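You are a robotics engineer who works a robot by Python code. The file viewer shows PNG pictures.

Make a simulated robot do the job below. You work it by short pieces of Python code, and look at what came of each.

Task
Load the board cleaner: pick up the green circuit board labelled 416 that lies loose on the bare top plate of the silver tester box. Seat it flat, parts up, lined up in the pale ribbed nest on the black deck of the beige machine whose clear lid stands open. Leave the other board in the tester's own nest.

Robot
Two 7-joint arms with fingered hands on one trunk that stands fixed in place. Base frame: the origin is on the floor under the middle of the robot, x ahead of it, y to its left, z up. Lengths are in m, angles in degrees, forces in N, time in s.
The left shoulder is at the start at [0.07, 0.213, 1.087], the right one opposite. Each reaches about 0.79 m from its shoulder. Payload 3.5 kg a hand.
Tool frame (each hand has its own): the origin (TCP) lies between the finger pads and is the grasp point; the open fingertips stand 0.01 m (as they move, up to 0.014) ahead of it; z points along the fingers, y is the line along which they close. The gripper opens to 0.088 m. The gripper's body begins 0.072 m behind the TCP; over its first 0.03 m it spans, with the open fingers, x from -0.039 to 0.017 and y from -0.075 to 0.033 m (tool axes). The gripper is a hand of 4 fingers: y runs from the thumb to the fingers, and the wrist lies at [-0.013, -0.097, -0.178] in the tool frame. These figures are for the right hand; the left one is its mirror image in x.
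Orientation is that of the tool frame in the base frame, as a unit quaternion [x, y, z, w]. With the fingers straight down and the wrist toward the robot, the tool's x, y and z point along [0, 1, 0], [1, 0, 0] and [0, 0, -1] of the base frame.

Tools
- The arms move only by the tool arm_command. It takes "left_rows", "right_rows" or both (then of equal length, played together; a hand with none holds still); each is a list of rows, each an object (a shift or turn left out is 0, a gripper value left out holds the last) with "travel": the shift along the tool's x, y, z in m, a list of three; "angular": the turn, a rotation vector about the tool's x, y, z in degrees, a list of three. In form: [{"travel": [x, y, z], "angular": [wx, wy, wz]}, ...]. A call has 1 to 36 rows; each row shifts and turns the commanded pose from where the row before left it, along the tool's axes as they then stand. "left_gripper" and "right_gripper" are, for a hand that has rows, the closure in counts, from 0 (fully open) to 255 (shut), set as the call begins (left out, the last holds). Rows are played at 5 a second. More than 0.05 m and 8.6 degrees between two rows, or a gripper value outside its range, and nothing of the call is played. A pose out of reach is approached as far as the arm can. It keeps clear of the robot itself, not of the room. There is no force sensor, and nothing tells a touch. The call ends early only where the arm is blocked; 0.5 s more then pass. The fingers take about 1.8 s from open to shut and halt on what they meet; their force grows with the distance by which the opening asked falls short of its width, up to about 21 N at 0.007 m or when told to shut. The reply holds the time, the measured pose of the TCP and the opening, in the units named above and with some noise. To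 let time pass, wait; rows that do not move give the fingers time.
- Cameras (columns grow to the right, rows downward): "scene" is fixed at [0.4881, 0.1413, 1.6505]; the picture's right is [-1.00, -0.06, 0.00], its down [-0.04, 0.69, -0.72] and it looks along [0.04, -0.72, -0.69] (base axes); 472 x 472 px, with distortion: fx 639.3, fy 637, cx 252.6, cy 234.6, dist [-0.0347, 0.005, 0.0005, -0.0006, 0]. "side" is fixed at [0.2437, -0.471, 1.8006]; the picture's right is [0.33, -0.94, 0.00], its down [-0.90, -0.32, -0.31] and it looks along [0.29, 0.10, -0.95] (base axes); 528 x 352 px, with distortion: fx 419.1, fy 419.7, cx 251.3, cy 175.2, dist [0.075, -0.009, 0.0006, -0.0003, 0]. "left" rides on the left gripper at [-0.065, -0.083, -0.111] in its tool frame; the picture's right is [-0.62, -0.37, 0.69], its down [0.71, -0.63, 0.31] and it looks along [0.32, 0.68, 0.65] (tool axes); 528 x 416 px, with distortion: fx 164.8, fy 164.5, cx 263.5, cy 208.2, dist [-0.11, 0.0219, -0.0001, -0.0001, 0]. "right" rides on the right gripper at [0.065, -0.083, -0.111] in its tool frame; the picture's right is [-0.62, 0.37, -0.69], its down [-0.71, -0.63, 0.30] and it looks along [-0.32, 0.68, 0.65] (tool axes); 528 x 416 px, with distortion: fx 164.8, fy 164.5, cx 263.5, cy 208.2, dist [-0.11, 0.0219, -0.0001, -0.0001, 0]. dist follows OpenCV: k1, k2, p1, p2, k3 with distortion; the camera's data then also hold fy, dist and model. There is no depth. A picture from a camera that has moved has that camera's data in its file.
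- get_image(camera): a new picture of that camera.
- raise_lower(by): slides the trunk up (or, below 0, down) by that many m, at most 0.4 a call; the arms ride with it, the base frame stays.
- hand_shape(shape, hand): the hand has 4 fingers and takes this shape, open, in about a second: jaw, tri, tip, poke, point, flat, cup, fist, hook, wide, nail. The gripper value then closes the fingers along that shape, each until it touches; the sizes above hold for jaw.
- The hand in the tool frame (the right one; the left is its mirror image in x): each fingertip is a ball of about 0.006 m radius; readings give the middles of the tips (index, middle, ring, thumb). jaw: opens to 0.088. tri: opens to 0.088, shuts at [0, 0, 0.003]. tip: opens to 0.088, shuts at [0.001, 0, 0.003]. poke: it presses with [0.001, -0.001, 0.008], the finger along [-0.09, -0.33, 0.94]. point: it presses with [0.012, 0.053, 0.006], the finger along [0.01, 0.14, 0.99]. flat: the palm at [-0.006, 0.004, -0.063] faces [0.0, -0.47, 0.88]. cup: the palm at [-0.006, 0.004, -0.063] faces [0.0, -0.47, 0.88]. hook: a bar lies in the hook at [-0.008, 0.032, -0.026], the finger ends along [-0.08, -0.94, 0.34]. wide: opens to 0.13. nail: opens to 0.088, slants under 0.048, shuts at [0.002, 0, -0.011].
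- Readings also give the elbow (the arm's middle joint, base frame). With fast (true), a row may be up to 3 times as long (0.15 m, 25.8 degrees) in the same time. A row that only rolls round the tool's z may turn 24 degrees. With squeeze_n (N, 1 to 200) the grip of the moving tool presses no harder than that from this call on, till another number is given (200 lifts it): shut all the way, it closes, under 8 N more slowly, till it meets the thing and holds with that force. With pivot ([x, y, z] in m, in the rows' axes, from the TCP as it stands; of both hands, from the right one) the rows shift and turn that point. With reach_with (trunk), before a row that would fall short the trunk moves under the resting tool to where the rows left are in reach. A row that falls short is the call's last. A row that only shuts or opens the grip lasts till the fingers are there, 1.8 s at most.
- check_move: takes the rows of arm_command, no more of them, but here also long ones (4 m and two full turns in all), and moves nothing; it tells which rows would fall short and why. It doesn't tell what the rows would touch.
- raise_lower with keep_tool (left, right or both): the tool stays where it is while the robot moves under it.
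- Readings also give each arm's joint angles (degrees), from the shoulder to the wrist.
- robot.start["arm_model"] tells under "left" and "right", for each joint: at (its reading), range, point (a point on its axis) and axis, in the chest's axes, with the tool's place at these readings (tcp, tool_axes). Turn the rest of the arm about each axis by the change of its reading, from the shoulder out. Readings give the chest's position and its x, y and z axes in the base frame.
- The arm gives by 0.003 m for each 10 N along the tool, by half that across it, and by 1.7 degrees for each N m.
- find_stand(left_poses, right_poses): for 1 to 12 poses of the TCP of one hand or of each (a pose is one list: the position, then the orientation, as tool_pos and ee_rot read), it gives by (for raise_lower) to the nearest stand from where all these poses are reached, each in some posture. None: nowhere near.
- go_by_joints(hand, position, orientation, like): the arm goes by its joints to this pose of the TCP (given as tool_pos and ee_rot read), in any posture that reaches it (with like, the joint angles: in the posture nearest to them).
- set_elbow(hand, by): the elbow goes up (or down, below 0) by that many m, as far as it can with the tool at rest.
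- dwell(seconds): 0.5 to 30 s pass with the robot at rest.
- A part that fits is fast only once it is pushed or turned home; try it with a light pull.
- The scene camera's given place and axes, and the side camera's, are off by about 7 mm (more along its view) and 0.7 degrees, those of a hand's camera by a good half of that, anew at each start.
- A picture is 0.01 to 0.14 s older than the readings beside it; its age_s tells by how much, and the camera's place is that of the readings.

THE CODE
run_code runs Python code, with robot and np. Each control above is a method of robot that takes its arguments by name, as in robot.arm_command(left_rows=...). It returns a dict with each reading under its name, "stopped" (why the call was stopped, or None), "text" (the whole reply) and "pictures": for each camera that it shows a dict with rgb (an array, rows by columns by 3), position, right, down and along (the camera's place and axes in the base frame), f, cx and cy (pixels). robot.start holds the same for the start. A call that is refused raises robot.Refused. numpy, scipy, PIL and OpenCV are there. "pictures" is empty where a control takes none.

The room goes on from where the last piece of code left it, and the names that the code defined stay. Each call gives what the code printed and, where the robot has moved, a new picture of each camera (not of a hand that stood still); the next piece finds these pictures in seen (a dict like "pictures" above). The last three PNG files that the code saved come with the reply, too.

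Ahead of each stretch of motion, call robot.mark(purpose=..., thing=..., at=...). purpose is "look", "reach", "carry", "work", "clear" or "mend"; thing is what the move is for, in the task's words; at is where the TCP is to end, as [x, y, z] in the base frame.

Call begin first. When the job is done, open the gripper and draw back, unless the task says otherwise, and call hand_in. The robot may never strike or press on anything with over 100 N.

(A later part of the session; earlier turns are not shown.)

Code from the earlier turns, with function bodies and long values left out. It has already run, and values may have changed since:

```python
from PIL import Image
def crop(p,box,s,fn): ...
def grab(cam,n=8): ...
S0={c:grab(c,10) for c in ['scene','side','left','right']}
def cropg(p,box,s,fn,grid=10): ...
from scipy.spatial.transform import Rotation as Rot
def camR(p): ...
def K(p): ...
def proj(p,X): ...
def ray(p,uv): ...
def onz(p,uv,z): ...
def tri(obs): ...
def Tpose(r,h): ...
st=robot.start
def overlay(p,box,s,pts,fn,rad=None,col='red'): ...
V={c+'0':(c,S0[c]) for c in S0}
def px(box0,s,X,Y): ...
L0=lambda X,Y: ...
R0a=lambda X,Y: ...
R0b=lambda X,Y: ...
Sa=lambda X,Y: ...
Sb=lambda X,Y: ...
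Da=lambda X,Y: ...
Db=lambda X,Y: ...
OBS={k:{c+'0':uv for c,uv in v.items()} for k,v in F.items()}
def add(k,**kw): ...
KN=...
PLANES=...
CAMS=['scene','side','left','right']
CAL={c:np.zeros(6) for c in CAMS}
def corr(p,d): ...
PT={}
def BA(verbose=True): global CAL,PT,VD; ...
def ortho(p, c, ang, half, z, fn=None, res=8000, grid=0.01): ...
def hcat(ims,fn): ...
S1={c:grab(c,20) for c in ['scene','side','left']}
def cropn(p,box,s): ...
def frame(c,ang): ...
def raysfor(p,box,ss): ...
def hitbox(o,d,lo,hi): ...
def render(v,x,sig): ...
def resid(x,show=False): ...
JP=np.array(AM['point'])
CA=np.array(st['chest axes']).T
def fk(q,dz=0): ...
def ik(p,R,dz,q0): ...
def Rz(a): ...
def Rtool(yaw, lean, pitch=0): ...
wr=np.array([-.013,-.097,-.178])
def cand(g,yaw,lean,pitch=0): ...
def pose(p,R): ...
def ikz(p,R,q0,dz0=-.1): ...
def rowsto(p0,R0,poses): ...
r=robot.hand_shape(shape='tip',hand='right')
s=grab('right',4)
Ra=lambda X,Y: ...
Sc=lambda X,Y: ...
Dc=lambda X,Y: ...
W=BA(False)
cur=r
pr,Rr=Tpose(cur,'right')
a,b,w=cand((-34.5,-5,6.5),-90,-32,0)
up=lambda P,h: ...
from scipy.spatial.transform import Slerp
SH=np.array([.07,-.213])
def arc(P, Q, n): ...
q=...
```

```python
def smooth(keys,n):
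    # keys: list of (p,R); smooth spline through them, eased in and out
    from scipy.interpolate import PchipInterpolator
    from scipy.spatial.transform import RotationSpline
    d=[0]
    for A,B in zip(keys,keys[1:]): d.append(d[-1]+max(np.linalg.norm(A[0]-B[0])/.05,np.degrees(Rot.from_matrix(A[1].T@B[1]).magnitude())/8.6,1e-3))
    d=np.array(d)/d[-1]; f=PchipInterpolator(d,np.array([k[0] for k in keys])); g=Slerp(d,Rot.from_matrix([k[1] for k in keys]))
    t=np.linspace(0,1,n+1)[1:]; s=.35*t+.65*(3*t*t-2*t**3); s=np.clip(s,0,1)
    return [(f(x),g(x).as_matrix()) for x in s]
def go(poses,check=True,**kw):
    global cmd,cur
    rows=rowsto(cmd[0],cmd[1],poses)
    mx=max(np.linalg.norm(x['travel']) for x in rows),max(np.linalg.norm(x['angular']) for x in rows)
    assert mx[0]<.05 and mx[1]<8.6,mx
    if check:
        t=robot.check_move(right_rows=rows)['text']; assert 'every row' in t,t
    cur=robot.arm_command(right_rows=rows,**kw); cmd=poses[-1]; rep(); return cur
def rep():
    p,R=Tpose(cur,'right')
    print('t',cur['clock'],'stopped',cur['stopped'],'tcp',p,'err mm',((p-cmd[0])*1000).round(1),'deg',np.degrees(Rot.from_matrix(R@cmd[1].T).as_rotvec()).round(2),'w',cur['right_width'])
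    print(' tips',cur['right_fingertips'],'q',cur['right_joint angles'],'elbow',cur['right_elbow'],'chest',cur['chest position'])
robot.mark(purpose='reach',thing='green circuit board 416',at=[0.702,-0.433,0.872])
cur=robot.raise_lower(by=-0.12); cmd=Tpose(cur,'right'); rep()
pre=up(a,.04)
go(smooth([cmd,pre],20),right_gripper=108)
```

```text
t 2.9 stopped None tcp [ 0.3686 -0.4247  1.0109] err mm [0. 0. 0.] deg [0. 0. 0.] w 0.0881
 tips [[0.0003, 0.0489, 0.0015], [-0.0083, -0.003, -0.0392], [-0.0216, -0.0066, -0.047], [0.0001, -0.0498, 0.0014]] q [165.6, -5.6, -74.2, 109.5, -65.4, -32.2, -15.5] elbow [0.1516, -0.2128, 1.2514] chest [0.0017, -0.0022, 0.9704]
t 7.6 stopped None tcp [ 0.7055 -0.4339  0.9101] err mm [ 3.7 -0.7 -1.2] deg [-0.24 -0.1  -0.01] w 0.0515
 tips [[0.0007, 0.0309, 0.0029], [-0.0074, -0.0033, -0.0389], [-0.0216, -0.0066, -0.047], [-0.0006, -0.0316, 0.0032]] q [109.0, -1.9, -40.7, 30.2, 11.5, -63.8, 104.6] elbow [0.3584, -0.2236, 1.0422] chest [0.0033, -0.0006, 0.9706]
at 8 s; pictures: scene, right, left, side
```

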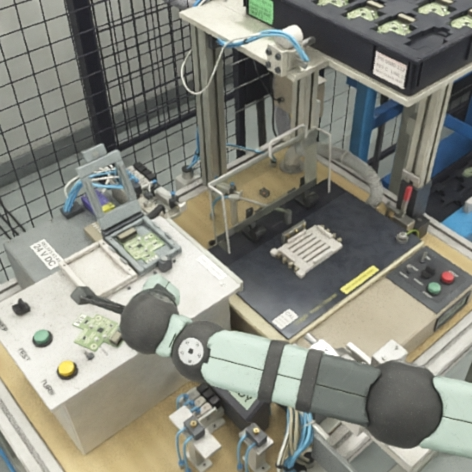

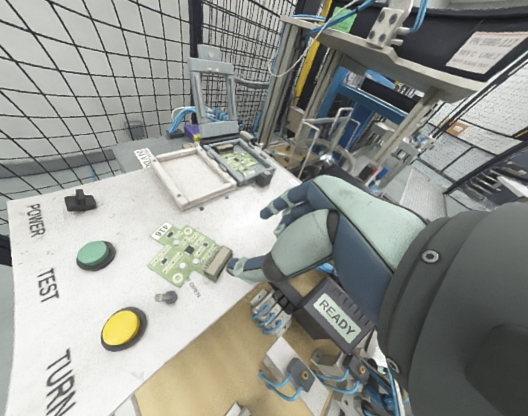

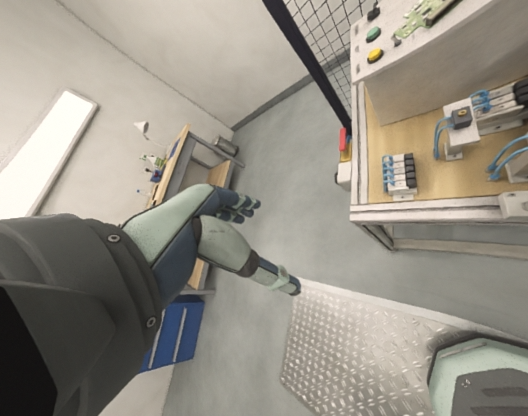

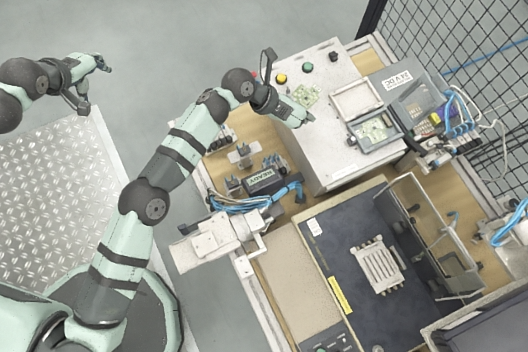

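```python
def grab(cam,n=8):
    ims=[];pos=[];Ms=[];rs=[]
    for i in range(n):
        r=robot.get_image(camera=cam); p=r['pictures'][cam]; ims.append(p['rgb'].astype(np.float32)); pos.append(p['position']); Ms.append(camR(p)); rs.append(r)
    q=dict(p); q['rgb']=np.clip(np.mean(ims,0)+.5,0,255).astype(np.uint8); q['position']=np.mean(pos,0); q['right'],q['down'],q['along']=np.mean(Ms,0)
    if 'right_tool_pos' in r:
        q['tcp']=np.mean([x['right_tool_pos'] for x in rs],0); q['R']=Rot.from_quat([x['right_ee_rot'] for x in rs]).mean().as_matrix()
    q['sd']=np.std(pos,0)
    return q
G1=grab('right',12); print(G1['sd'],G1.get('tcp'),G1['position']); D1=grab('side',8)
V['right1']=('right',G1); w1=corr(G1,CAL['right'])
overlay(w1,(135,190,295,320),8,[PT[k] for k in ['b_corner1','b_corner2','chip','ic1','ic2','ic3','dot','dot2','screw']],'a.png')
overlay(w1,(0,100,360,416),4,[PT[k] for k in PT if (PT[k]-w1['position'])@w1['along']>.03],'b.png')
p1,R1=Tpose(cur,'right')
overlay(corr(D1,CAL['side']),(255,75,335,145),12,[p1+R1@t for t in np.array(cur['right_fingertips'])],'c.png',.006)
```

```text
[0. 0. 0.] None [ 0.7328 -0.3534  1.0383]
at 8 s; pictures: a.png, b.png, c.png
```

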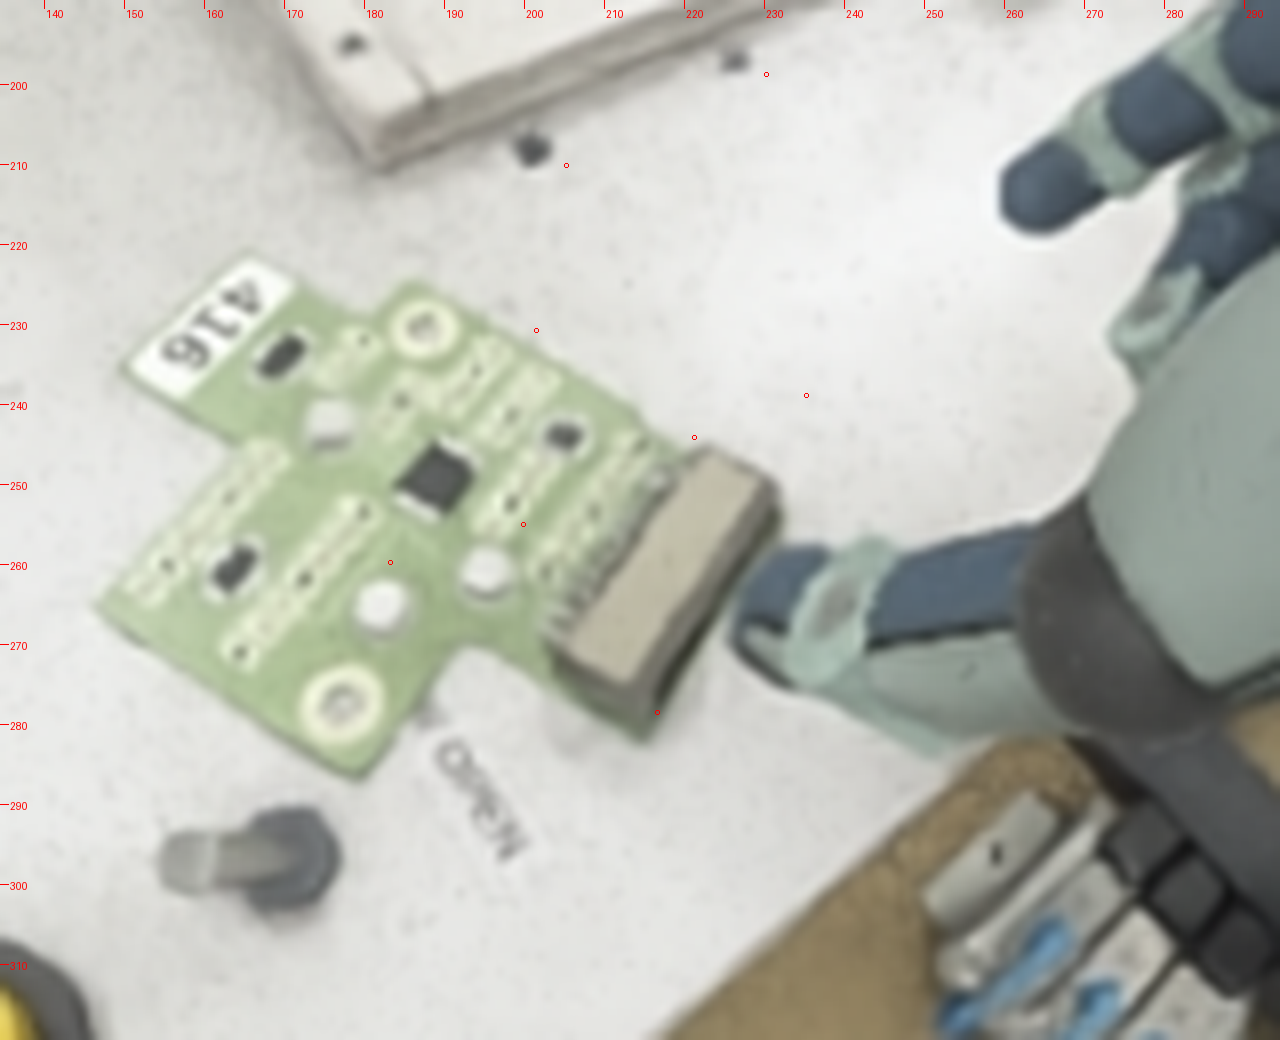

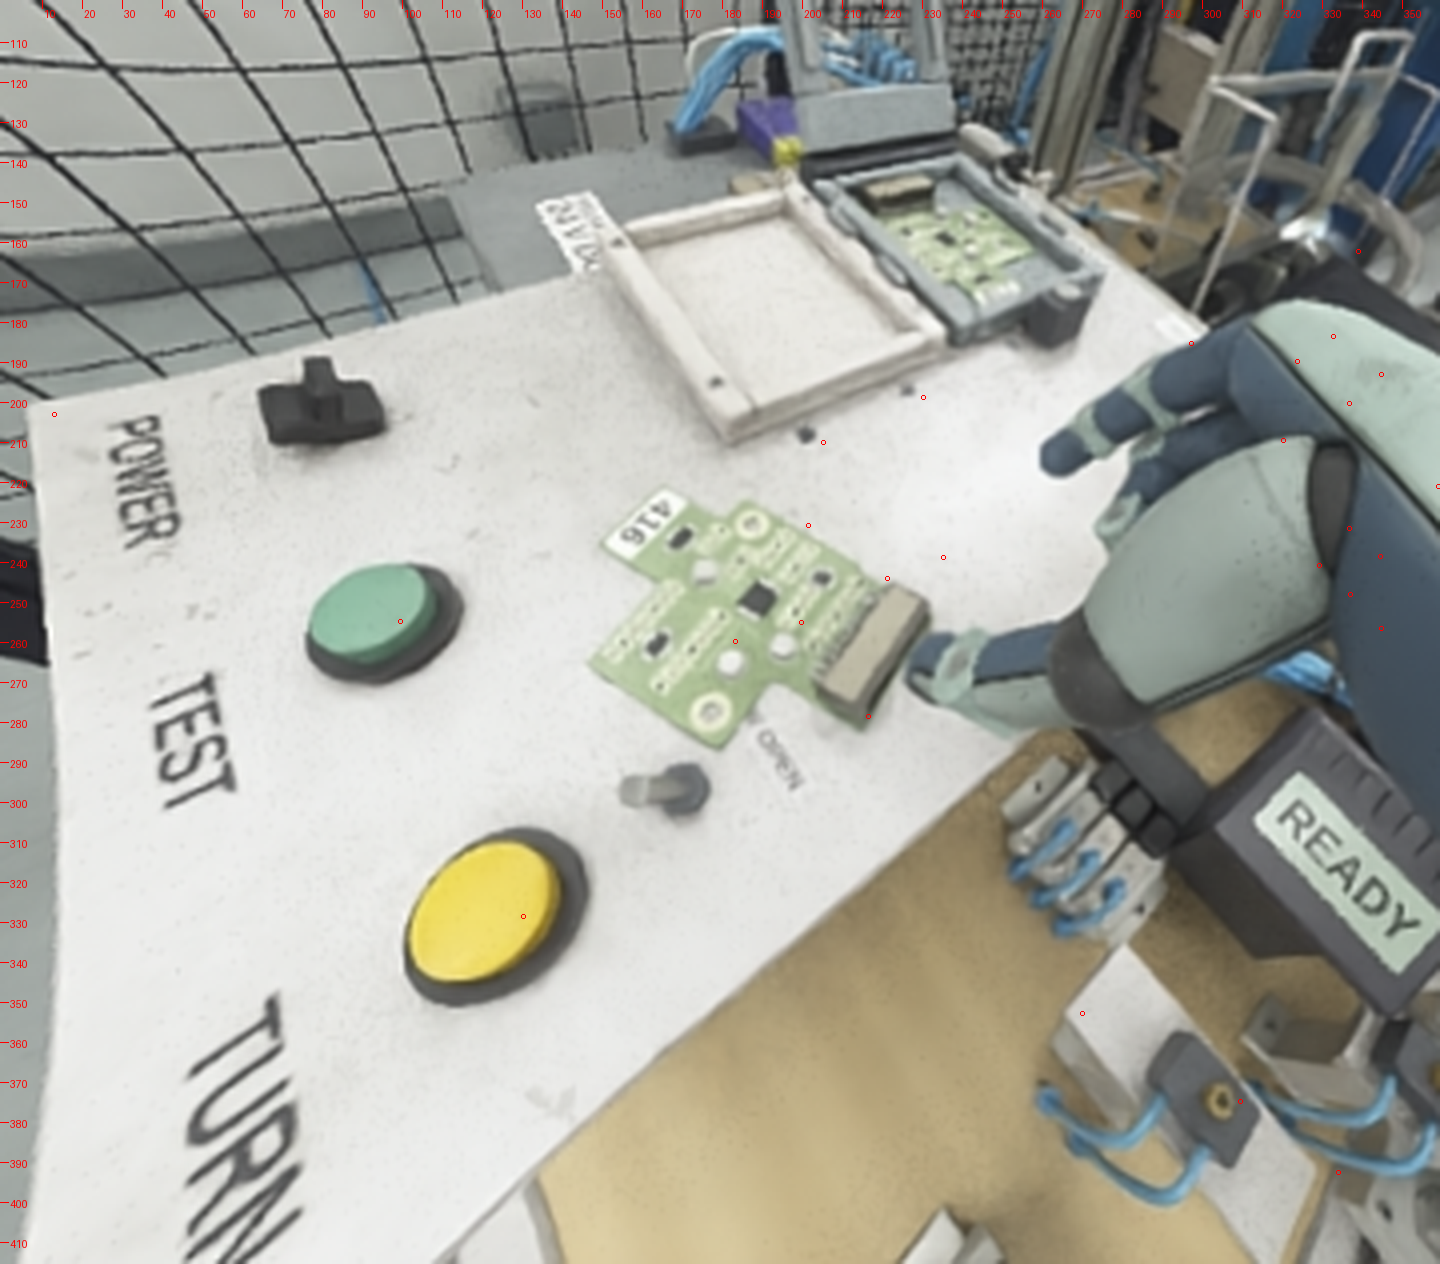

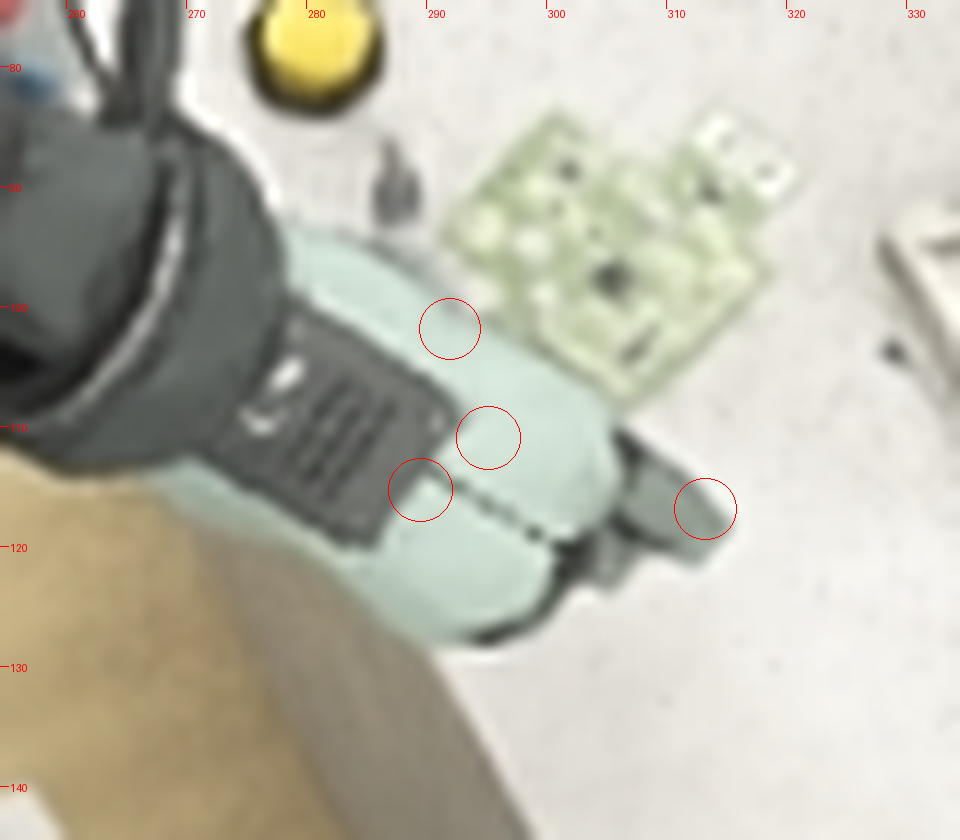

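```python
C1=grab('scene',8)
def diffim(A,B): return Image.fromarray(np.clip(128+2*(A['rgb'].astype(int)-B['rgb']),0,255).astype(np.uint8))
hcat([diffim(C1,S1['scene']).resize((800,800)),diffim(D1,S1['side']).resize((1056,704))],'a.png')
hcat([cropg(C1,(60,295,140,365),10,None),cropg(D1,(280,72,335,127),13,None)],'b.png')
L1=grab('left',6); cropg(L1,(340,0,528,200),6,'c.png')
```

```text
at 8 s; pictures: a.png, b.png, c.png
```

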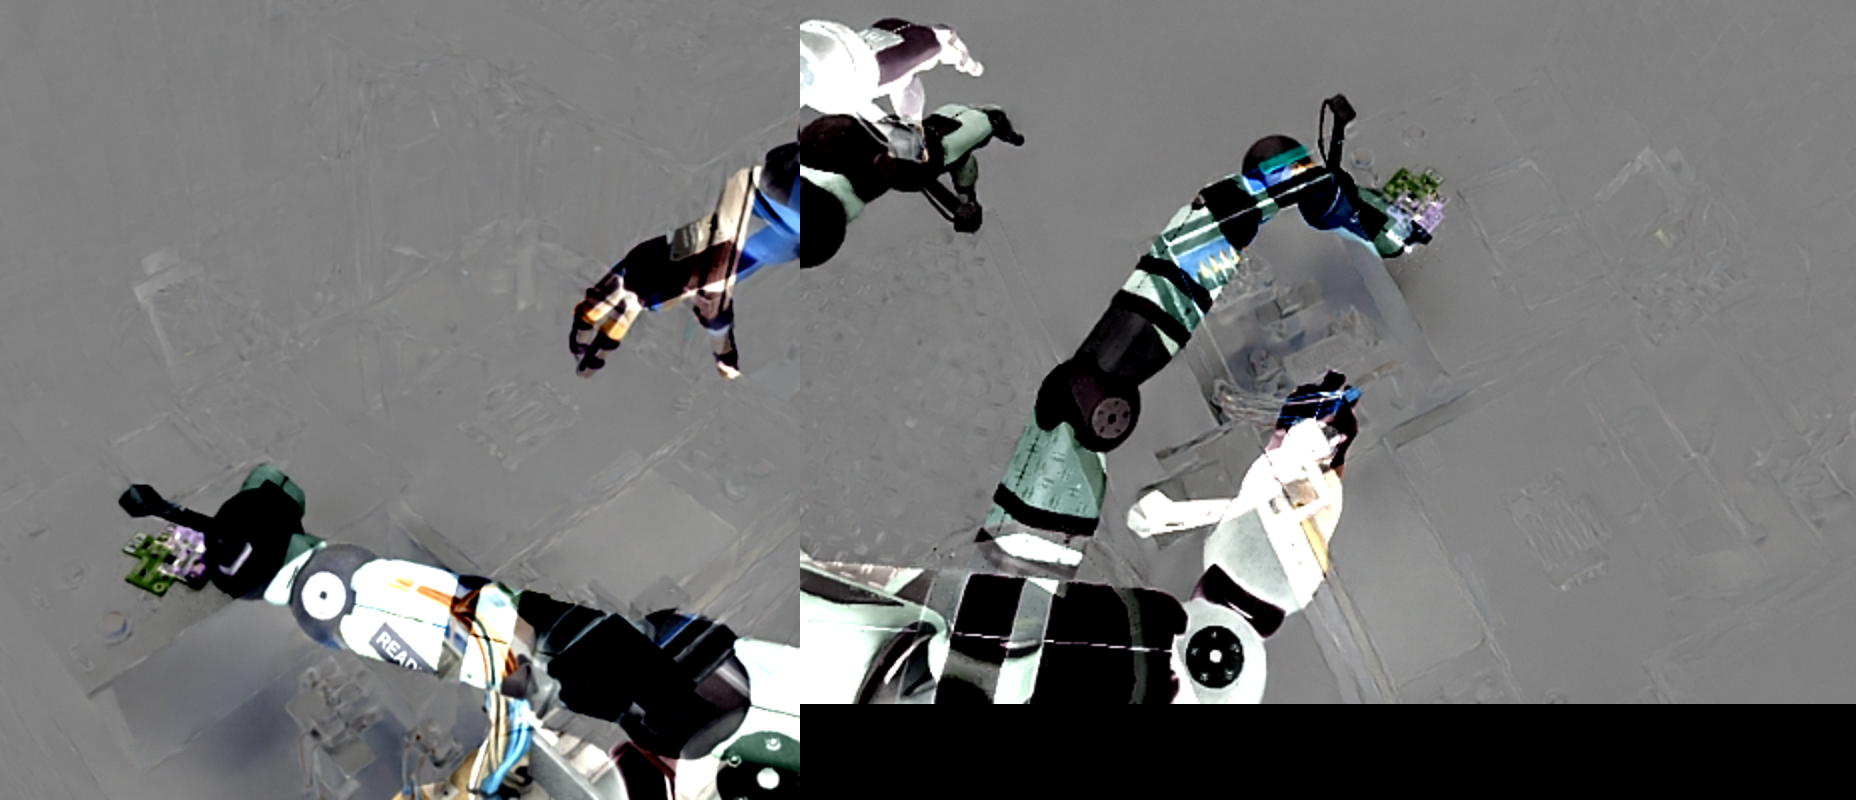

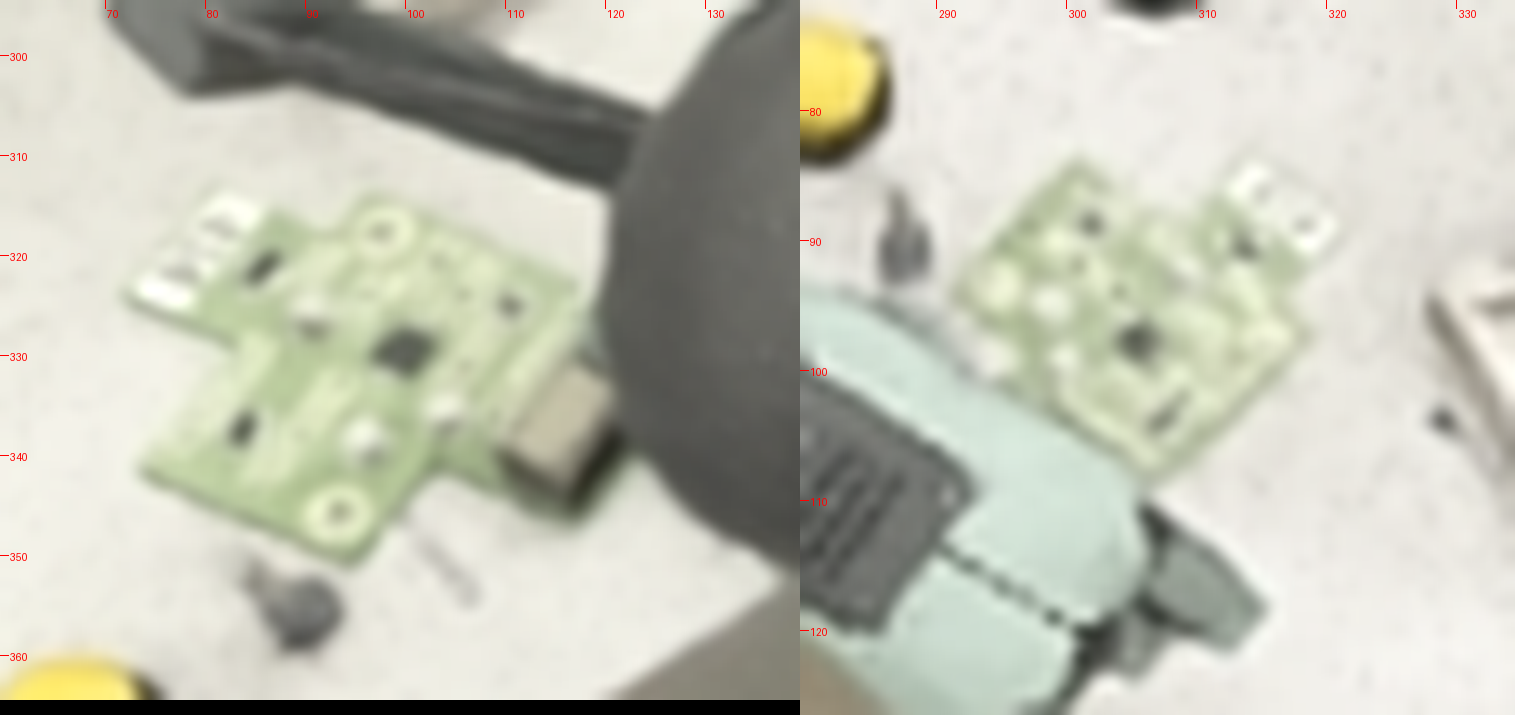

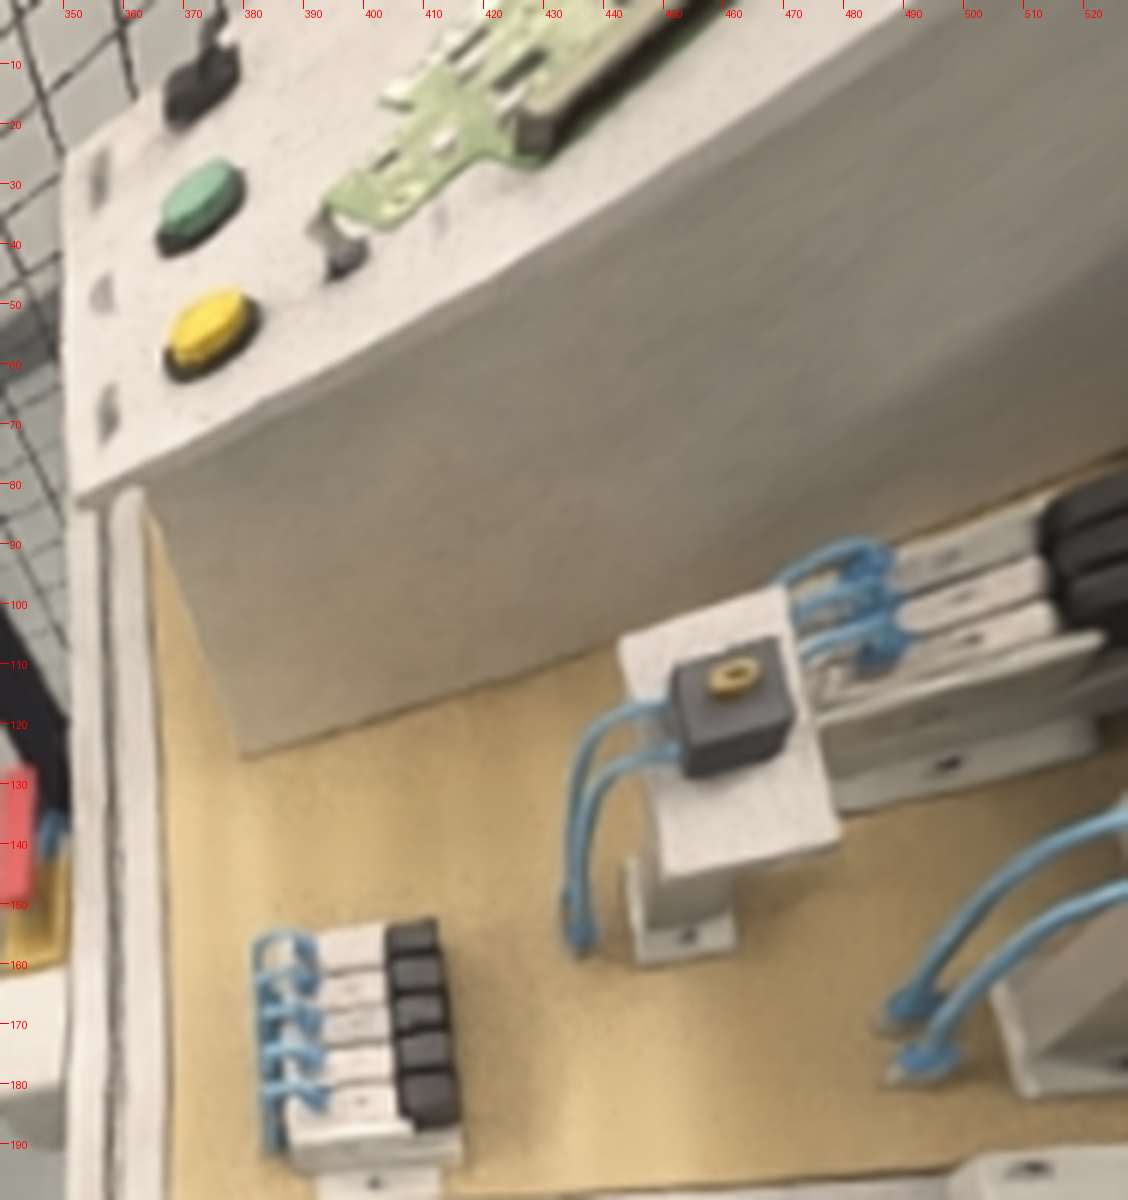

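```python
Ga=lambda X,Y:px((135,190),8,X,Y); Gb=lambda X,Y:px((0,100),4,X,Y); Ca=lambda X,Y:px((60,295),10,X,Y); Dd=lambda X,Y:px((280,72),13,X-800,Y); La=lambda X,Y:px((340,0),6,X,Y)
V['left1']=('left',L1)
add('dot',right1=Ga(532,150)); add('dot2',right1=Ga(734,61))
add('boxc2',right1=Gb(27,403),left1=La(63,155)); add('boxc1',left1=La(75,506))
add('brass1',right1=Gb(1221,1100),left1=La(736,673)); add('pl1',right1=Gb(1053,1030),left1=La(617,636))
add('pl2',left1=La(843,835)); add('pl3',left1=La(667,875))
add('hole1',right1=Ga(352,44),scene0=Sa(446,264),left0=L0(567,254))
add('hole2',right1=Gb(617,242),scene0=Sa(322,125))
add('hole3',scene0=Sa(1074,929),left0=L0(833,969),left1=La(948,765))
add('hole4',scene0=Sa(1021,1123),left0=L0(650,1083),left1=La(688,936),right1=Gb(1382,1215))
add('hole5',left0=L0(398,1276),left1=La(375,1183))
add('lidtip2',right1=Gb(1197,312))
add('n_chip',right1=Ga(435,479),scene0=Ca(404,352),side0=Dd(1137,342),left1=La(520,68))
add('n_ic1',right1=Ga(235,569),scene0=Ca(243,428),side0=Dd(1091,222),left1=La(384,161))
add('n_ic2',right1=Ga(281,356),scene0=Ca(262,267),side0=Dd(1244,246),left1=La(467,43))
add('n_ic3',right1=Ga(564,436),scene0=Ca(510,305))
add('n_h1',right1=Ga(342,705),scene0=Ca(338,512))
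add('n_h2',right1=Ga(424,328),scene0=Ca(381,231))
add('n_c1',right1=Ga(93,606),scene0=Ca(135,472),side0=Dd(1078,155))
add('n_c2',right1=Ga(360,783),scene0=Ca(354,568),side0=Dd(948,298),left1=La(388,231))
add('n_c3',right1=Ga(119,369),scene0=Ca(119,298))
add('n_c4',right1=Ga(412,277),side0=Dd(1312,335))
add('n_t1',right1=Ga(555,646),scene0=Ca(505,455))
add('n_t2',right1=Ga(617,686),scene0=Ca(562,485))
p1,R1=Tpose(cur,'right')
# the tool pose that belongs to the camera's given place
Mrel=camR(S0['right'])@Tpose(st,'right')[1]; 
t1=[p1+R1@t for t in np.array(cur['right_fingertips'])]
print(proj(w1,t1))
overlay(w1,(215,195,295,285),10,[t1[0],t1[3]],'a.png',.006)
W=BA()
```

```text
3033 -0.4001] [-0.4254 -0.2951 -0.089 ]
side [ 2.092 -0.026 -0.412] [-0.2034 -0.1728  0.3843]
left [  0.9162  -3.1744 -10.9407] [-0.0545 -0.1552 -0.0981]
right [4.2018 1.8918 1.1782] [-0.091   0.0009 -0.219 ]
left0 [-0.0348 -0.3262 -0.1599] [ 0.0668  0.0023 -0.1274]
right0 [-0.1176 -0.1113 -0.2818] [ 0.0328  0.0754 -0.0061]
right1 [0.2092 0.1622 0.2973] [-0.046  -0.0752 -0.0212]
left1 [0.0599 0.2382 0.0918] [-0.0762 -0.0226  0.1043]
b_corner1 [ 0.7745 -0.4211  0.8624] [1.6 1.1 2.5] {'scene0': (-0.1, -0.0), 'side0': (-0.0, -0.1), 'left0': (0.1, 0.0)}
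b_corner2 [ 0.7372 -0.4065  0.8624] [1.5 1.  2.5] {'scene0': (-0.1, -0.0), 'side0': (-0.0, 0.0), 'left0': (0.1, 0.0)}
chip [ 0.739  -0.4448  0.8647] [1.5 1.2 2.6] {'scene0': (0.0, -0.0), 'side0': (-0.2, 0.1), 'left0': (-0.1, 0.0), 'right0': (0.2, 0.2)}
ic1 [ 0.7589 -0.4277  0.8654] [1.6 1.2 2.7] {'scene0': (-0.1, -0.1), 'side0': (-0.1, 0.3), 'left0': (-0.0, -0.0)}
ic2 [ 0.7646 -0.458   0.8648] [1.6 1.3 2.7] {'scene0': (0.0, -0.2), 'side0': (-0.0, -0.1), 'left0': (0.0, 0.2)}
ic3 [ 0.7242 -0.454   0.8654] [1.5 1.3 2.7] {'scene0': (0.2, 0.2), 'side0': (0.2, -0.3), 'left0': (-0.0, -0.1)}
dot [ 0.7681 -0.4908  0.8626] [1.5 1.2 2.4] {'scene0': (0.2, 0.1), 'side0': (0.1, 0.2), 'left0': (-0.1, 0.0), 'right1': (-0.2, -0.0)}
slot1a [ 0.4486 -0.6811  0.7727] [1.1 1.9 3.4] {'scene0': (-0.1, 0.0), 'side0': (-0.0, 0.1)}
slot1b [ 0.4038 -0.7254  0.7727] [1.2 2.  3.4] {'scene0': (-0.1, -0.1), 'side0': (-0.1, 0.1)}
slot5a [ 0.4827 -0.7145  0.7726] [1.2 2.  3.4] {'scene0': (0.2, -0.0), 'side0': (0.0, -0.3)}
slot5b [ 0.4376 -0.7592  0.7727] [1.2 2.1 3.5] {'scene0': (-0.0, 0.1), 'side0': (0.1, 0.0)}
boxc1 [ 0.8004 -0.2922  0.8622] [1.7 1.  2.4] {'scene0': (-0.2, 0.1), 'side0': (-0.8, 0.4), 'left0': (0.2, -1.1), 'right0': (-0.6, 0.2), 'left1': (-0.5, -1.1)}
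boxc2 [ 0.9625 -0.4538  0.8626] [2.4 1.3 2.4] {'side0': (0.2, 0.2), 'left0': (0.3, 0.1), 'right1': (-0.1, 0.0), 'left1': (0.0, 0.1)}
ybtn [ 0.7954 -0.3563  0.8713] [1.7 1.  2.6] {'scene0': (0.2, 0.4), 'side0': (0.1, -0.0), 'left0': (-0.2, -0.2), 'right0': (0.6, 0.0)}
gbtn [ 0.8488 -0.4092  0.8709] [1.9 1.2 2.7] {'scene0': (0.3, 0.3), 'side0': (0.2, 0.1), 'left0': (-0.5, -0.2), 'right0': (0.6, 0.1)}
dot2 [ 0.7396 -0.5195  0.8625] [1.4 1.2 2.4] {'scene0': (-0.1, 0.0), 'side0': (0.0, 0.2), 'left0': (0.0, 0.1), 'right1': (0.0, -0.2)}
screw [ 0.5891 -0.537   0.8606] [1.1 1.3 2.7] {'scene0': (0.1, 0.0), 'side0': (0.2, -0.0), 'right0': (-0.1, -0.2)}
brass1 [ 0.6123 -0.321   0.7983] [1.1 0.7 2.5] {'scene0': (0.0, 0.1), 'side0': (-0.0, -0.3), 'left0': (0.1, -0.1), 'right0': (0.2, 0.4), 'right1': (0.2, -0.1), 'left1': (-0.2, 0.1)}
brass2 [ 0.5205 -0.321   0.7875] [1.  0.9 2.8] {'scene0': (0.1, 0.2), 'side0': (0.0, -0.3), 'left0': (0.0, -0.1), 'right0': (0.1, 0.1)}
pl1 [ 0.6548 -0.3417  0.7761] [1.4 1.1 3. ] {'scene0': (-0.7, -0.1), 'side0': (-0.5, -0.2), 'left0': (-0.5, 0.2), 'right0': (0.0, -0.1), 'right1': (2.8, -4.1), 'left1': (0.0, 0.5)}
pl2 [ 0.5696 -0.2989  0.7785] [1.1 1.  3. ] {'scene0': (0.1, -0.1), 'side0': (0.4, 0.1), 'left0': (0.2, -0.4), 'right0': (-0.4, -0.5), 'left1': (-0.1, 0.2)}
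pl3 [ 0.5908 -0.2788  0.7765] [1.2 0.9 3. ] {'scene0': (-0.5, 0.2), 'side0': (0.2, -0.8), 'left0': (0.7, -0.1), 'right0': (-0.1, -0.2), 'left1': (0.3, 0.3)}
woodc [ 0.6621 -0.1263  0.68  ] [2.3 1.5 5. ] {'side0': (-0.2, 0.1), 'left0': (-0.1, 0.0), 'right0': (0.3, 0.1)}
framec [ 0.6608 -0.0633  0.6839] [2.5 1.8 5.4] {'side0': (-0.1, 0.1), 'left0': (-0.0, 0.0), 'right0': (0.2, 0.0)}
deckc [ 0.4767 -0.5079  0.7636] [1.  1.3 3. ] {'scene0': (0.0, -0.2), 'side0': (-0.3, 0.1), 'right0': (0.1, -0.2)}
cal1 [ 0.5076 -0.5435  0.7637] [1.1 1.3 3. ] {'scene0': (-0.2, -0.1), 'side0': (-0.1, 0.2), 'right0': (-0.2, -0.0)}
cal2 [ 0.4912 -0.527   0.7638] [1.1 1.3 3. ] {'scene0': (-0.1, 0.1), 'side0': (-0.1, 0.1), 'right0': (0.3, 0.2)}
cal3 [ 0.4608 -0.5568  0.7637] [1.  1.4 3. ] {'scene0': (0.3, 0.2), 'side0': (0.2, -0.2), 'right0': (0.2, -0.1)}
cal4 [ 0.4774 -0.5739  0.7638] [1.1 1.4 3. ] {'scene0': (0.0, 0.1), 'side0': (0.3, 0.1), 'right0': (-0.1, -0.2)}
y1 [ 0.3867 -0.6252  0.7636] [1.  1.6 3. ] {'scene0': (0.0, -0.0), 'side0': (-0.4, 0.0), 'right0': (0.6, 0.1)}
y2 [ 0.3759 -0.6138  0.7637] [1.  1.6 3. ] {'scene0': (0.2, -0.0), 'side0': (-0.0, -0.0), 'right0': (0.2, -0.2)}
y3 [ 0.3117 -0.6781  0.7638] [1.1 1.8 3. ] {'scene0': (0.1, 0.1), 'side0': (0.1, -0.1), 'right0': (0.1, 0.0)}
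y4 [ 0.3228 -0.6894  0.7638] [1.2 1.8 3.1] {'scene0': (-0.7, 0.0), 'side0': (-0.1, 0.2), 'right0': (-0.2, 0.3)}
gbtn2 [ 0.2133 -0.6429  0.7627] [1.6 4.  5.5] {'scene0': (0.2, 0.1), 'right0': (0.2, -0.1)}
rbtn2 [ 0.1869 -0.6666  0.7689] [1.9 4.7 6.2] {'scene0': (0.2, 0.1), 'right0': (0.2, -0.1)}
panelc [ 0.2142 -0.5903  0.7497] [1.2 1.8 3.6] {'scene0': (-0.2, -0.1), 'side0': (-0.1, 0.2), 'right0': (-0.0, -0.1)}
lidtip [ 0.4058 -0.8455  0.8067] [1.3 2.7 3.8] {'scene0': (0.1, 0.1), 'side0': (0.0, -0.1), 'right0': (0.1, 0.1)}
lidtip2 [ 0.5888 -0.6592  0.8157] [1.5 1.8 3.8] {'scene0': (0.8, -2.5), 'side0': (-0.1, -0.7), 'right1': (-0.5, 4.2)}
sA [ 0.442  -0.3988  0.8647] [0.9 1.2 2.7] {'scene0': (-0.2, -0.2), 'right0': (-0.6, 0.1)}
sB [ 0.4222 -0.4184  0.8651] [0.9 1.2 2.7] {'scene0': (-0.2, -0.2), 'right0': (-0.5, 0.1)}
sC [ 0.3173 -0.4311  0.8591] [0.9 1.3 2.7] {'scene0': (-0.1, -0.1), 'right0': (-0.2, 0.1)}
sD [ 0.3378 -0.4118  0.8576] [0.9 1.2 2.7] {'scene0': (-0.1, -0.1), 'right0': (-0.1, 0.0)}
f1 [ 0.3317 -0.3119  0.8817] [0.8 0.8 2.3] {'right0': (-0.0, -0.1), 'scene0': (0.1, 0.0), 'side0': (0.1, -0.0)}
f2 [ 0.3576 -0.3314  0.8807] [0.8 0.8 2.3] {'right0': (-0.3, -0.0), 'scene0': (-0.1, -0.1), 'side0': (0.2, -0.0)}
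f3 [ 0.3971 -0.3231  0.8702] [0.8 0.8 2.4] {'right0': (-0.0, -0.1), 'scene0': (-0.0, -0.0), 'side0': (0.1, 0.1)}
f4 [ 0.4142 -0.3399  0.8707] [0.8 0.8 2.4] {'right0': (-0.2, -0.1), 'scene0': (0.0, -0.0), 'side0': (0.2, 0.0)}
f5 [ 0.2659 -0.2906  0.8352] [ 1.1  2.9 15.1] {'right0': (0.1, 0.1), 'side0': (-0.3, -0.1)}
f6 [ 0.3727 -0.245   0.8032] [ 3.1  4.5 17.7] {'right0': (-0.1, -0.0), 'side0': (0.1, -0.0)}
hole1 [ 0.7961 -0.4934  0.8768] [2.1 2.8 3.8] {'right1': (0.0, 0.2), 'scene0': (-0.1, -0.0), 'left0': (0.1, -0.1)}
hole2 [ 0.8505 -0.547   0.8801] [2.7 3.6 3.8] {'right1': (0.1, -0.1), 'scene0': (-0.1, 0.1)}
hole3 [ 0.5919 -0.3775  0.6919] [1.5 3.3 6.2] {'scene0': (-0.0, 0.1), 'left0': (-0.0, -0.1), 'left1': (0.1, -0.0)}
hole4 [ 0.5865 -0.2842  0.747 ] [1.3 0.9 3. ] {'scene0': (5.7, -0.3), 'left0': (-0.2, 1.5), 'left1': (0.2, -2.1), 'right1': (-36.7, 0.4)}
hole5 [ 0.6117 -0.185   0.6866] [ 5.9  4.3 20.2] {'left0': (0.0, -0.0), 'left1': (-0.0, 0.0)}
n_chip [ 0.765  -0.4312  0.8648] [1.5 1.  2.5] {'right1': (0.4, -0.0), 'scene0': (0.0, -0.3), 'side0': (0.2, -0.1), 'left1': (-0.3, 0.1)}
n_ic1 [ 0.7859 -0.4149  0.8644] [1.6 1.  2.4] {'right1': (-0.2, 0.0), 'scene0': (0.0, 0.1), 'side0': (-0.1, 0.2), 'left1': (0.1, -0.1)}
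n_ic2 [ 0.7905 -0.4448  0.8653] [1.6 1.1 2.5] {'right1': (-0.0, 0.2), 'scene0': (-0.0, 0.0), 'side0': (0.2, 0.0), 'left1': (0.0, -0.1)}
n_ic3 [ 0.7503 -0.4398  0.8658] [1.5 2.  3.7] {'right1': (-0.0, 0.0), 'scene0': (0.1, -0.0)}
n_h1 [ 0.7678 -0.4005  0.8648] [1.6 1.1 2.9] {'right1': (0.0, 0.0), 'scene0': (-0.0, 0.0)}
n_h2 [ 0.7736 -0.4534  0.865 ] [2.1 3.3 5.5] {'right1': (-0.1, 0.0), 'scene0': (0.2, -0.1)}
n_c1 [ 0.8015 -0.4085  0.8611] [1.7 1.  2.8] {'right1': (-0.0, 0.1), 'scene0': (-0.0, -0.1), 'side0': (0.2, 0.1)}
n_c2 [ 0.7638 -0.3926  0.8622] [1.5 0.9 2.4] {'right1': (-0.1, -0.0), 'scene0': (0.0, -0.1), 'side0': (-0.3, -0.3), 'left1': (0.5, 0.2)}
n_c3 [ 0.8134 -0.4423  0.8586] [2.2 2.1 4.1] {'right1': (-0.1, -0.1), 'scene0': (0.1, 0.1)}
n_c4 [ 0.7779 -0.4622  0.8637] [1.6 1.3 2.9] {'right1': (0.1, 0.1), 'side0': (0.2, -0.2)}
n_t1 [ 0.7445 -0.4104  0.8675] [1.4 1.3 3. ] {'right1': (0.1, -0.0), 'scene0': (-0.2, 0.1)}
n_t2 [ 0.7361 -0.4077  0.8642] [1.4 1.2 3. ] {'right1': (0.3, -0.1), 'scene0': (-0.4, 0.2)}
side0 [-0.1  0.5]
side0 [-0.1  0.4]
side0 [ 0.1 -0.4]
scene0 [1.9 0.6]
scene0 [1.  0.3]
at 8 s; pictures: a.png
```

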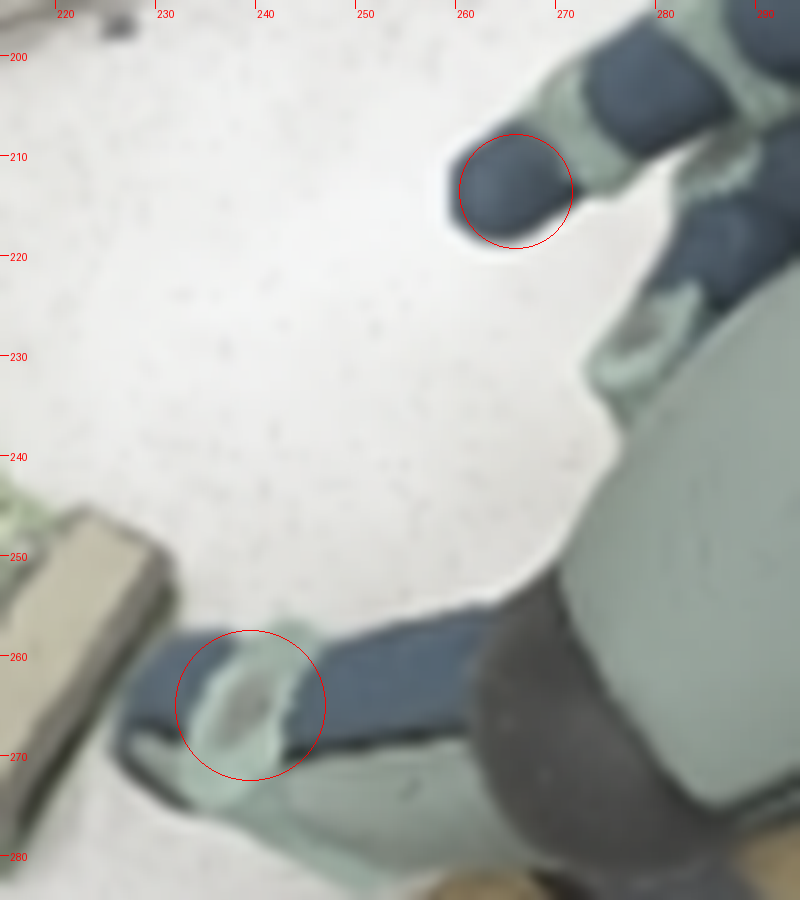

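```python
for k,v in [('hole4','right1'),('lidtip2','right1'),('pl1','right1')]: OBS[k].pop(v)
OBS.pop('boxc1'); OBS.pop('n_t2'); PLANES['top']=['dot','dot2','boxc2']; PLANES['nb']=['n_h1','n_h2','n_c4']
KN+=[('right1',t1[0],(264.8,212.7),1.2),('right1',t1[3],(233.5,266.3),1.5)]
W=BA(False)
for c in CAMS: print(c,CAL[c][:3]*1000,np.degrees(CAL[c][3:]))
for k in ['dot','dot2','boxc2','n_chip','n_h1','n_h2','n_c1','n_c2','n_t1','slot1a','slot5b']: print(k,PT[k])
for v,Xk,uv,sg in KN: print(v,(proj(W[v],Xk)[0]-uv).round(1))
ZT=np.mean([PT[k][2] for k in PLANES['top']]); print(ZT)
wC=corr(C1,CAL['scene']); wD=corr(D1,CAL['side'])
hcat([ortho(w,(0.7665,-0.430),-22.5,.055,ZT+.0016,res=7500) for w in (W['right1'],wC)],'a.png')
cropg(G1,(195,235,240,290),18,'b.png',grid=5)
```

```text
scene [-3.059   7.8566 -0.7679] [-0.4667 -0.3715 -0.0322]
side [ 1.4767 -0.1518 -1.3724] [-0.2217 -0.1084  0.3805]
left [ 1.0964 -1.5499 -8.9309] [ 0.046  -0.0051 -0.2231]
right [2.9807 2.2405 0.919 ] [-0.0208  0.1613 -0.2488]
dot [ 0.7687 -0.4913  0.8621]
dot2 [ 0.7401 -0.52    0.8621]
boxc2 [ 0.9631 -0.4541  0.862 ]
n_chip [ 0.7658 -0.4318  0.8635]
n_h1 [ 0.7686 -0.401   0.8635]
n_h2 [ 0.7746 -0.4544  0.8634]
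n_c1 [ 0.8024 -0.4089  0.8602]
n_c2 [ 0.7646 -0.393   0.8609]
n_t1 [ 0.7452 -0.4108  0.8666]
slot1a [ 0.4489 -0.6826  0.7703]
slot5b [ 0.4379 -0.7609  0.7703]
side0 [-0.2  0.5]
side0 [-0.2  0.4]
side0 [ 0.1 -0.4]
scene0 [1.7 0.5]
scene0 [0.9 0.1]
right1 [-1.4  0.4]
right1 [ 2.  -1.8]
0.8620390774888107
at 8 s; pictures: a.png, b.png
```

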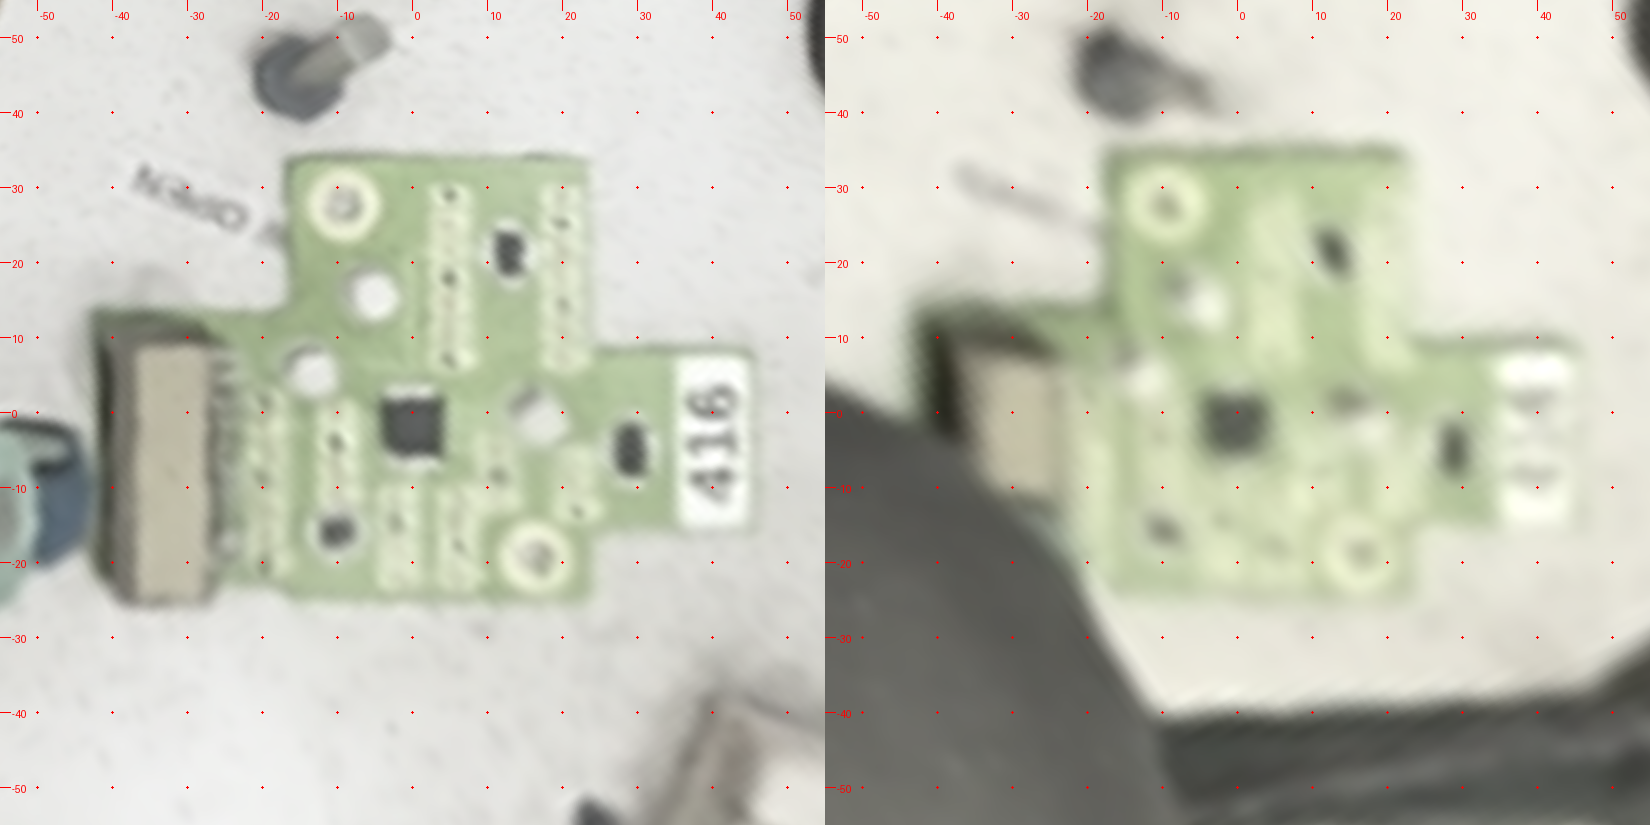

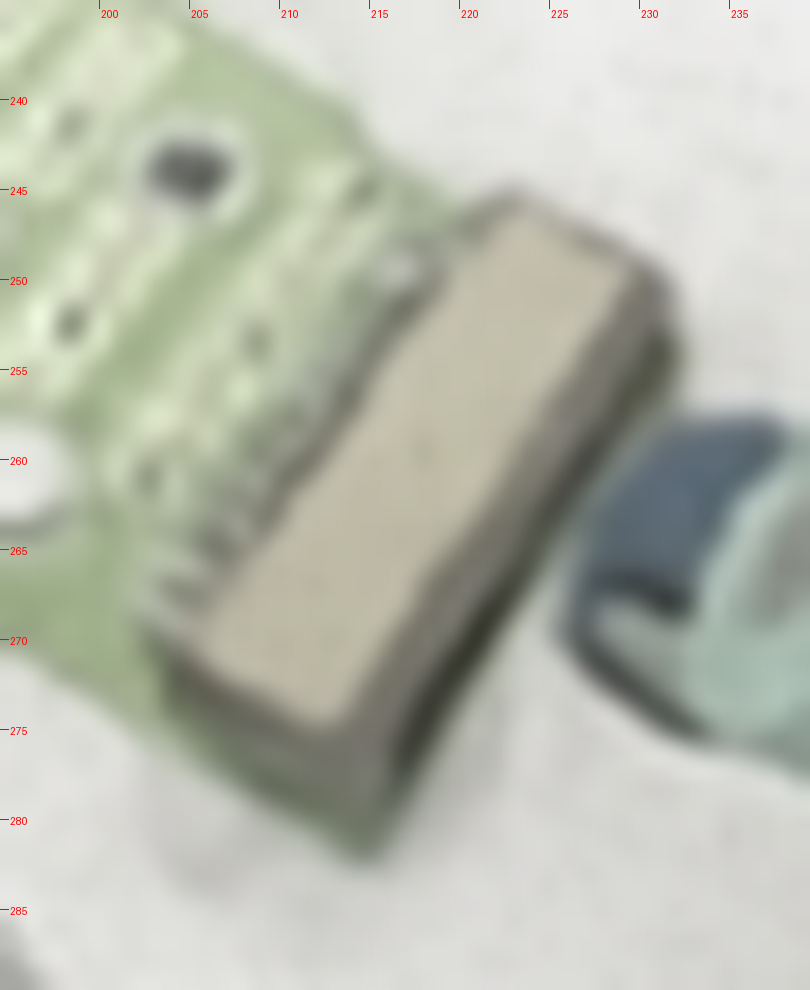

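```python
p0,R0=Tpose(st,'right')
for nm,su,ru in [('midDIP',(383.7,199.0),(276.9,227.9)),('midPIP',(365,196),(286.5,209.5)),('idxPIP',(359,200),(285.5,197.5)),('idxDIP',(350.3,211.2),(271.9,201.9)),('idxMCP',(371.5,175.8),(312,186))]:
    X,e=tri([(W['scene0'],su),(W['right0'],ru)]); print(nm,R0.T@(X-p0),e)
Bc,BR=frame((0.7665,-0.430,ZT),-22.5)
nc=np.mean([PT[k] for k in PLANES['slots']],0); d=PT['slot1a']+PT['slot5a']-PT['slot1b']-PT['slot5b']; print(nc,np.degrees(np.arctan2(d[1],d[0])))
Nc,NR=frame(nc,44.7)
SHp=np.array(cur['chest position'])+CA@JP[1]
def graspP(g,lean,pit,tip=(0,0,.003)):
    Rr=Rtool(-90,-lean,pit); t=np.array(g)/1000-Rr@np.array(tip)
    return (Bc+BR@t,BR@Rr),(Nc+NR@(t-[.0013,.0045,0]),NR@Rr)
for lean in (28,32,36,38,40,42,44):
  for pit in (0,2):
    a,b=graspP((-35.5,-4.5,6.8),lean,pit)
    print(lean,pit,[round(float(np.linalg.norm(P[0]+P[1]@wr-SHp)),4) for P in (up(a,.02),a,b)],[('every' in robot.check_move(right_rows=rowsto(*cmd,pp))['text']) for pp in ([up(a,.02),a],[up(b,.1),b])])
cropg(L1,(150,100,330,310),5,'a.png'); cropg(D1,(285,100,325,135),20,'b.png')
```

```text
midDIP [-0.0053  0.0068 -0.0225] [array([-0.1, -0.6]), array([-0.8, -0.1])]
midPIP [-0.0045  0.0292 -0.0263] [array([-0. , -0.3]), array([-0.4, -0.1])]
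idxPIP [ 0.0041  0.0369 -0.0278] [array([-0.1, -0.8]), array([-1. , -0.1])]
idxDIP [ 0.0015  0.0445 -0.006 ] [array([0. , 0.1]), array([0.1, 0. ])]
idxMCP [ 0.0071  0.0268 -0.0633] [array([0. , 1.7]), array([2.4, 0.4])]
[ 0.4435 -0.7216  0.7703] 44.672869613086256
28 0 [0.6194, 0.6173, 0.5834] [False, True]
28 2 [0.6204, 0.6184, 0.5788] [False, True]
32 0 [0.6085, 0.6066, 0.5881] [False, True]
32 2 [0.6095, 0.6077, 0.5837] [False, True]
36 0 [0.5981, 0.5964, 0.5928] [False, True]
36 2 [0.5991, 0.5975, 0.5888] [False, True]
38 0 [0.5932, 0.5916, 0.5951] [True, False]
38 2 [0.5941, 0.5926, 0.5913] [True, True]
40 0 [0.5883, 0.5869, 0.5975] [True, False]
40 2 [0.5892, 0.5879, 0.5939] [True, True]
42 0 [0.5836, 0.5823, 0.5999] [True, False]
42 2 [0.5846, 0.5834, 0.5964] [True, False]
44 0 [0.5791, 0.578, 0.6023] [True, False]
44 2 [0.58, 0.579, 0.599] [True, False]
at 8 s; pictures: scene, side, a.png, b.png
```

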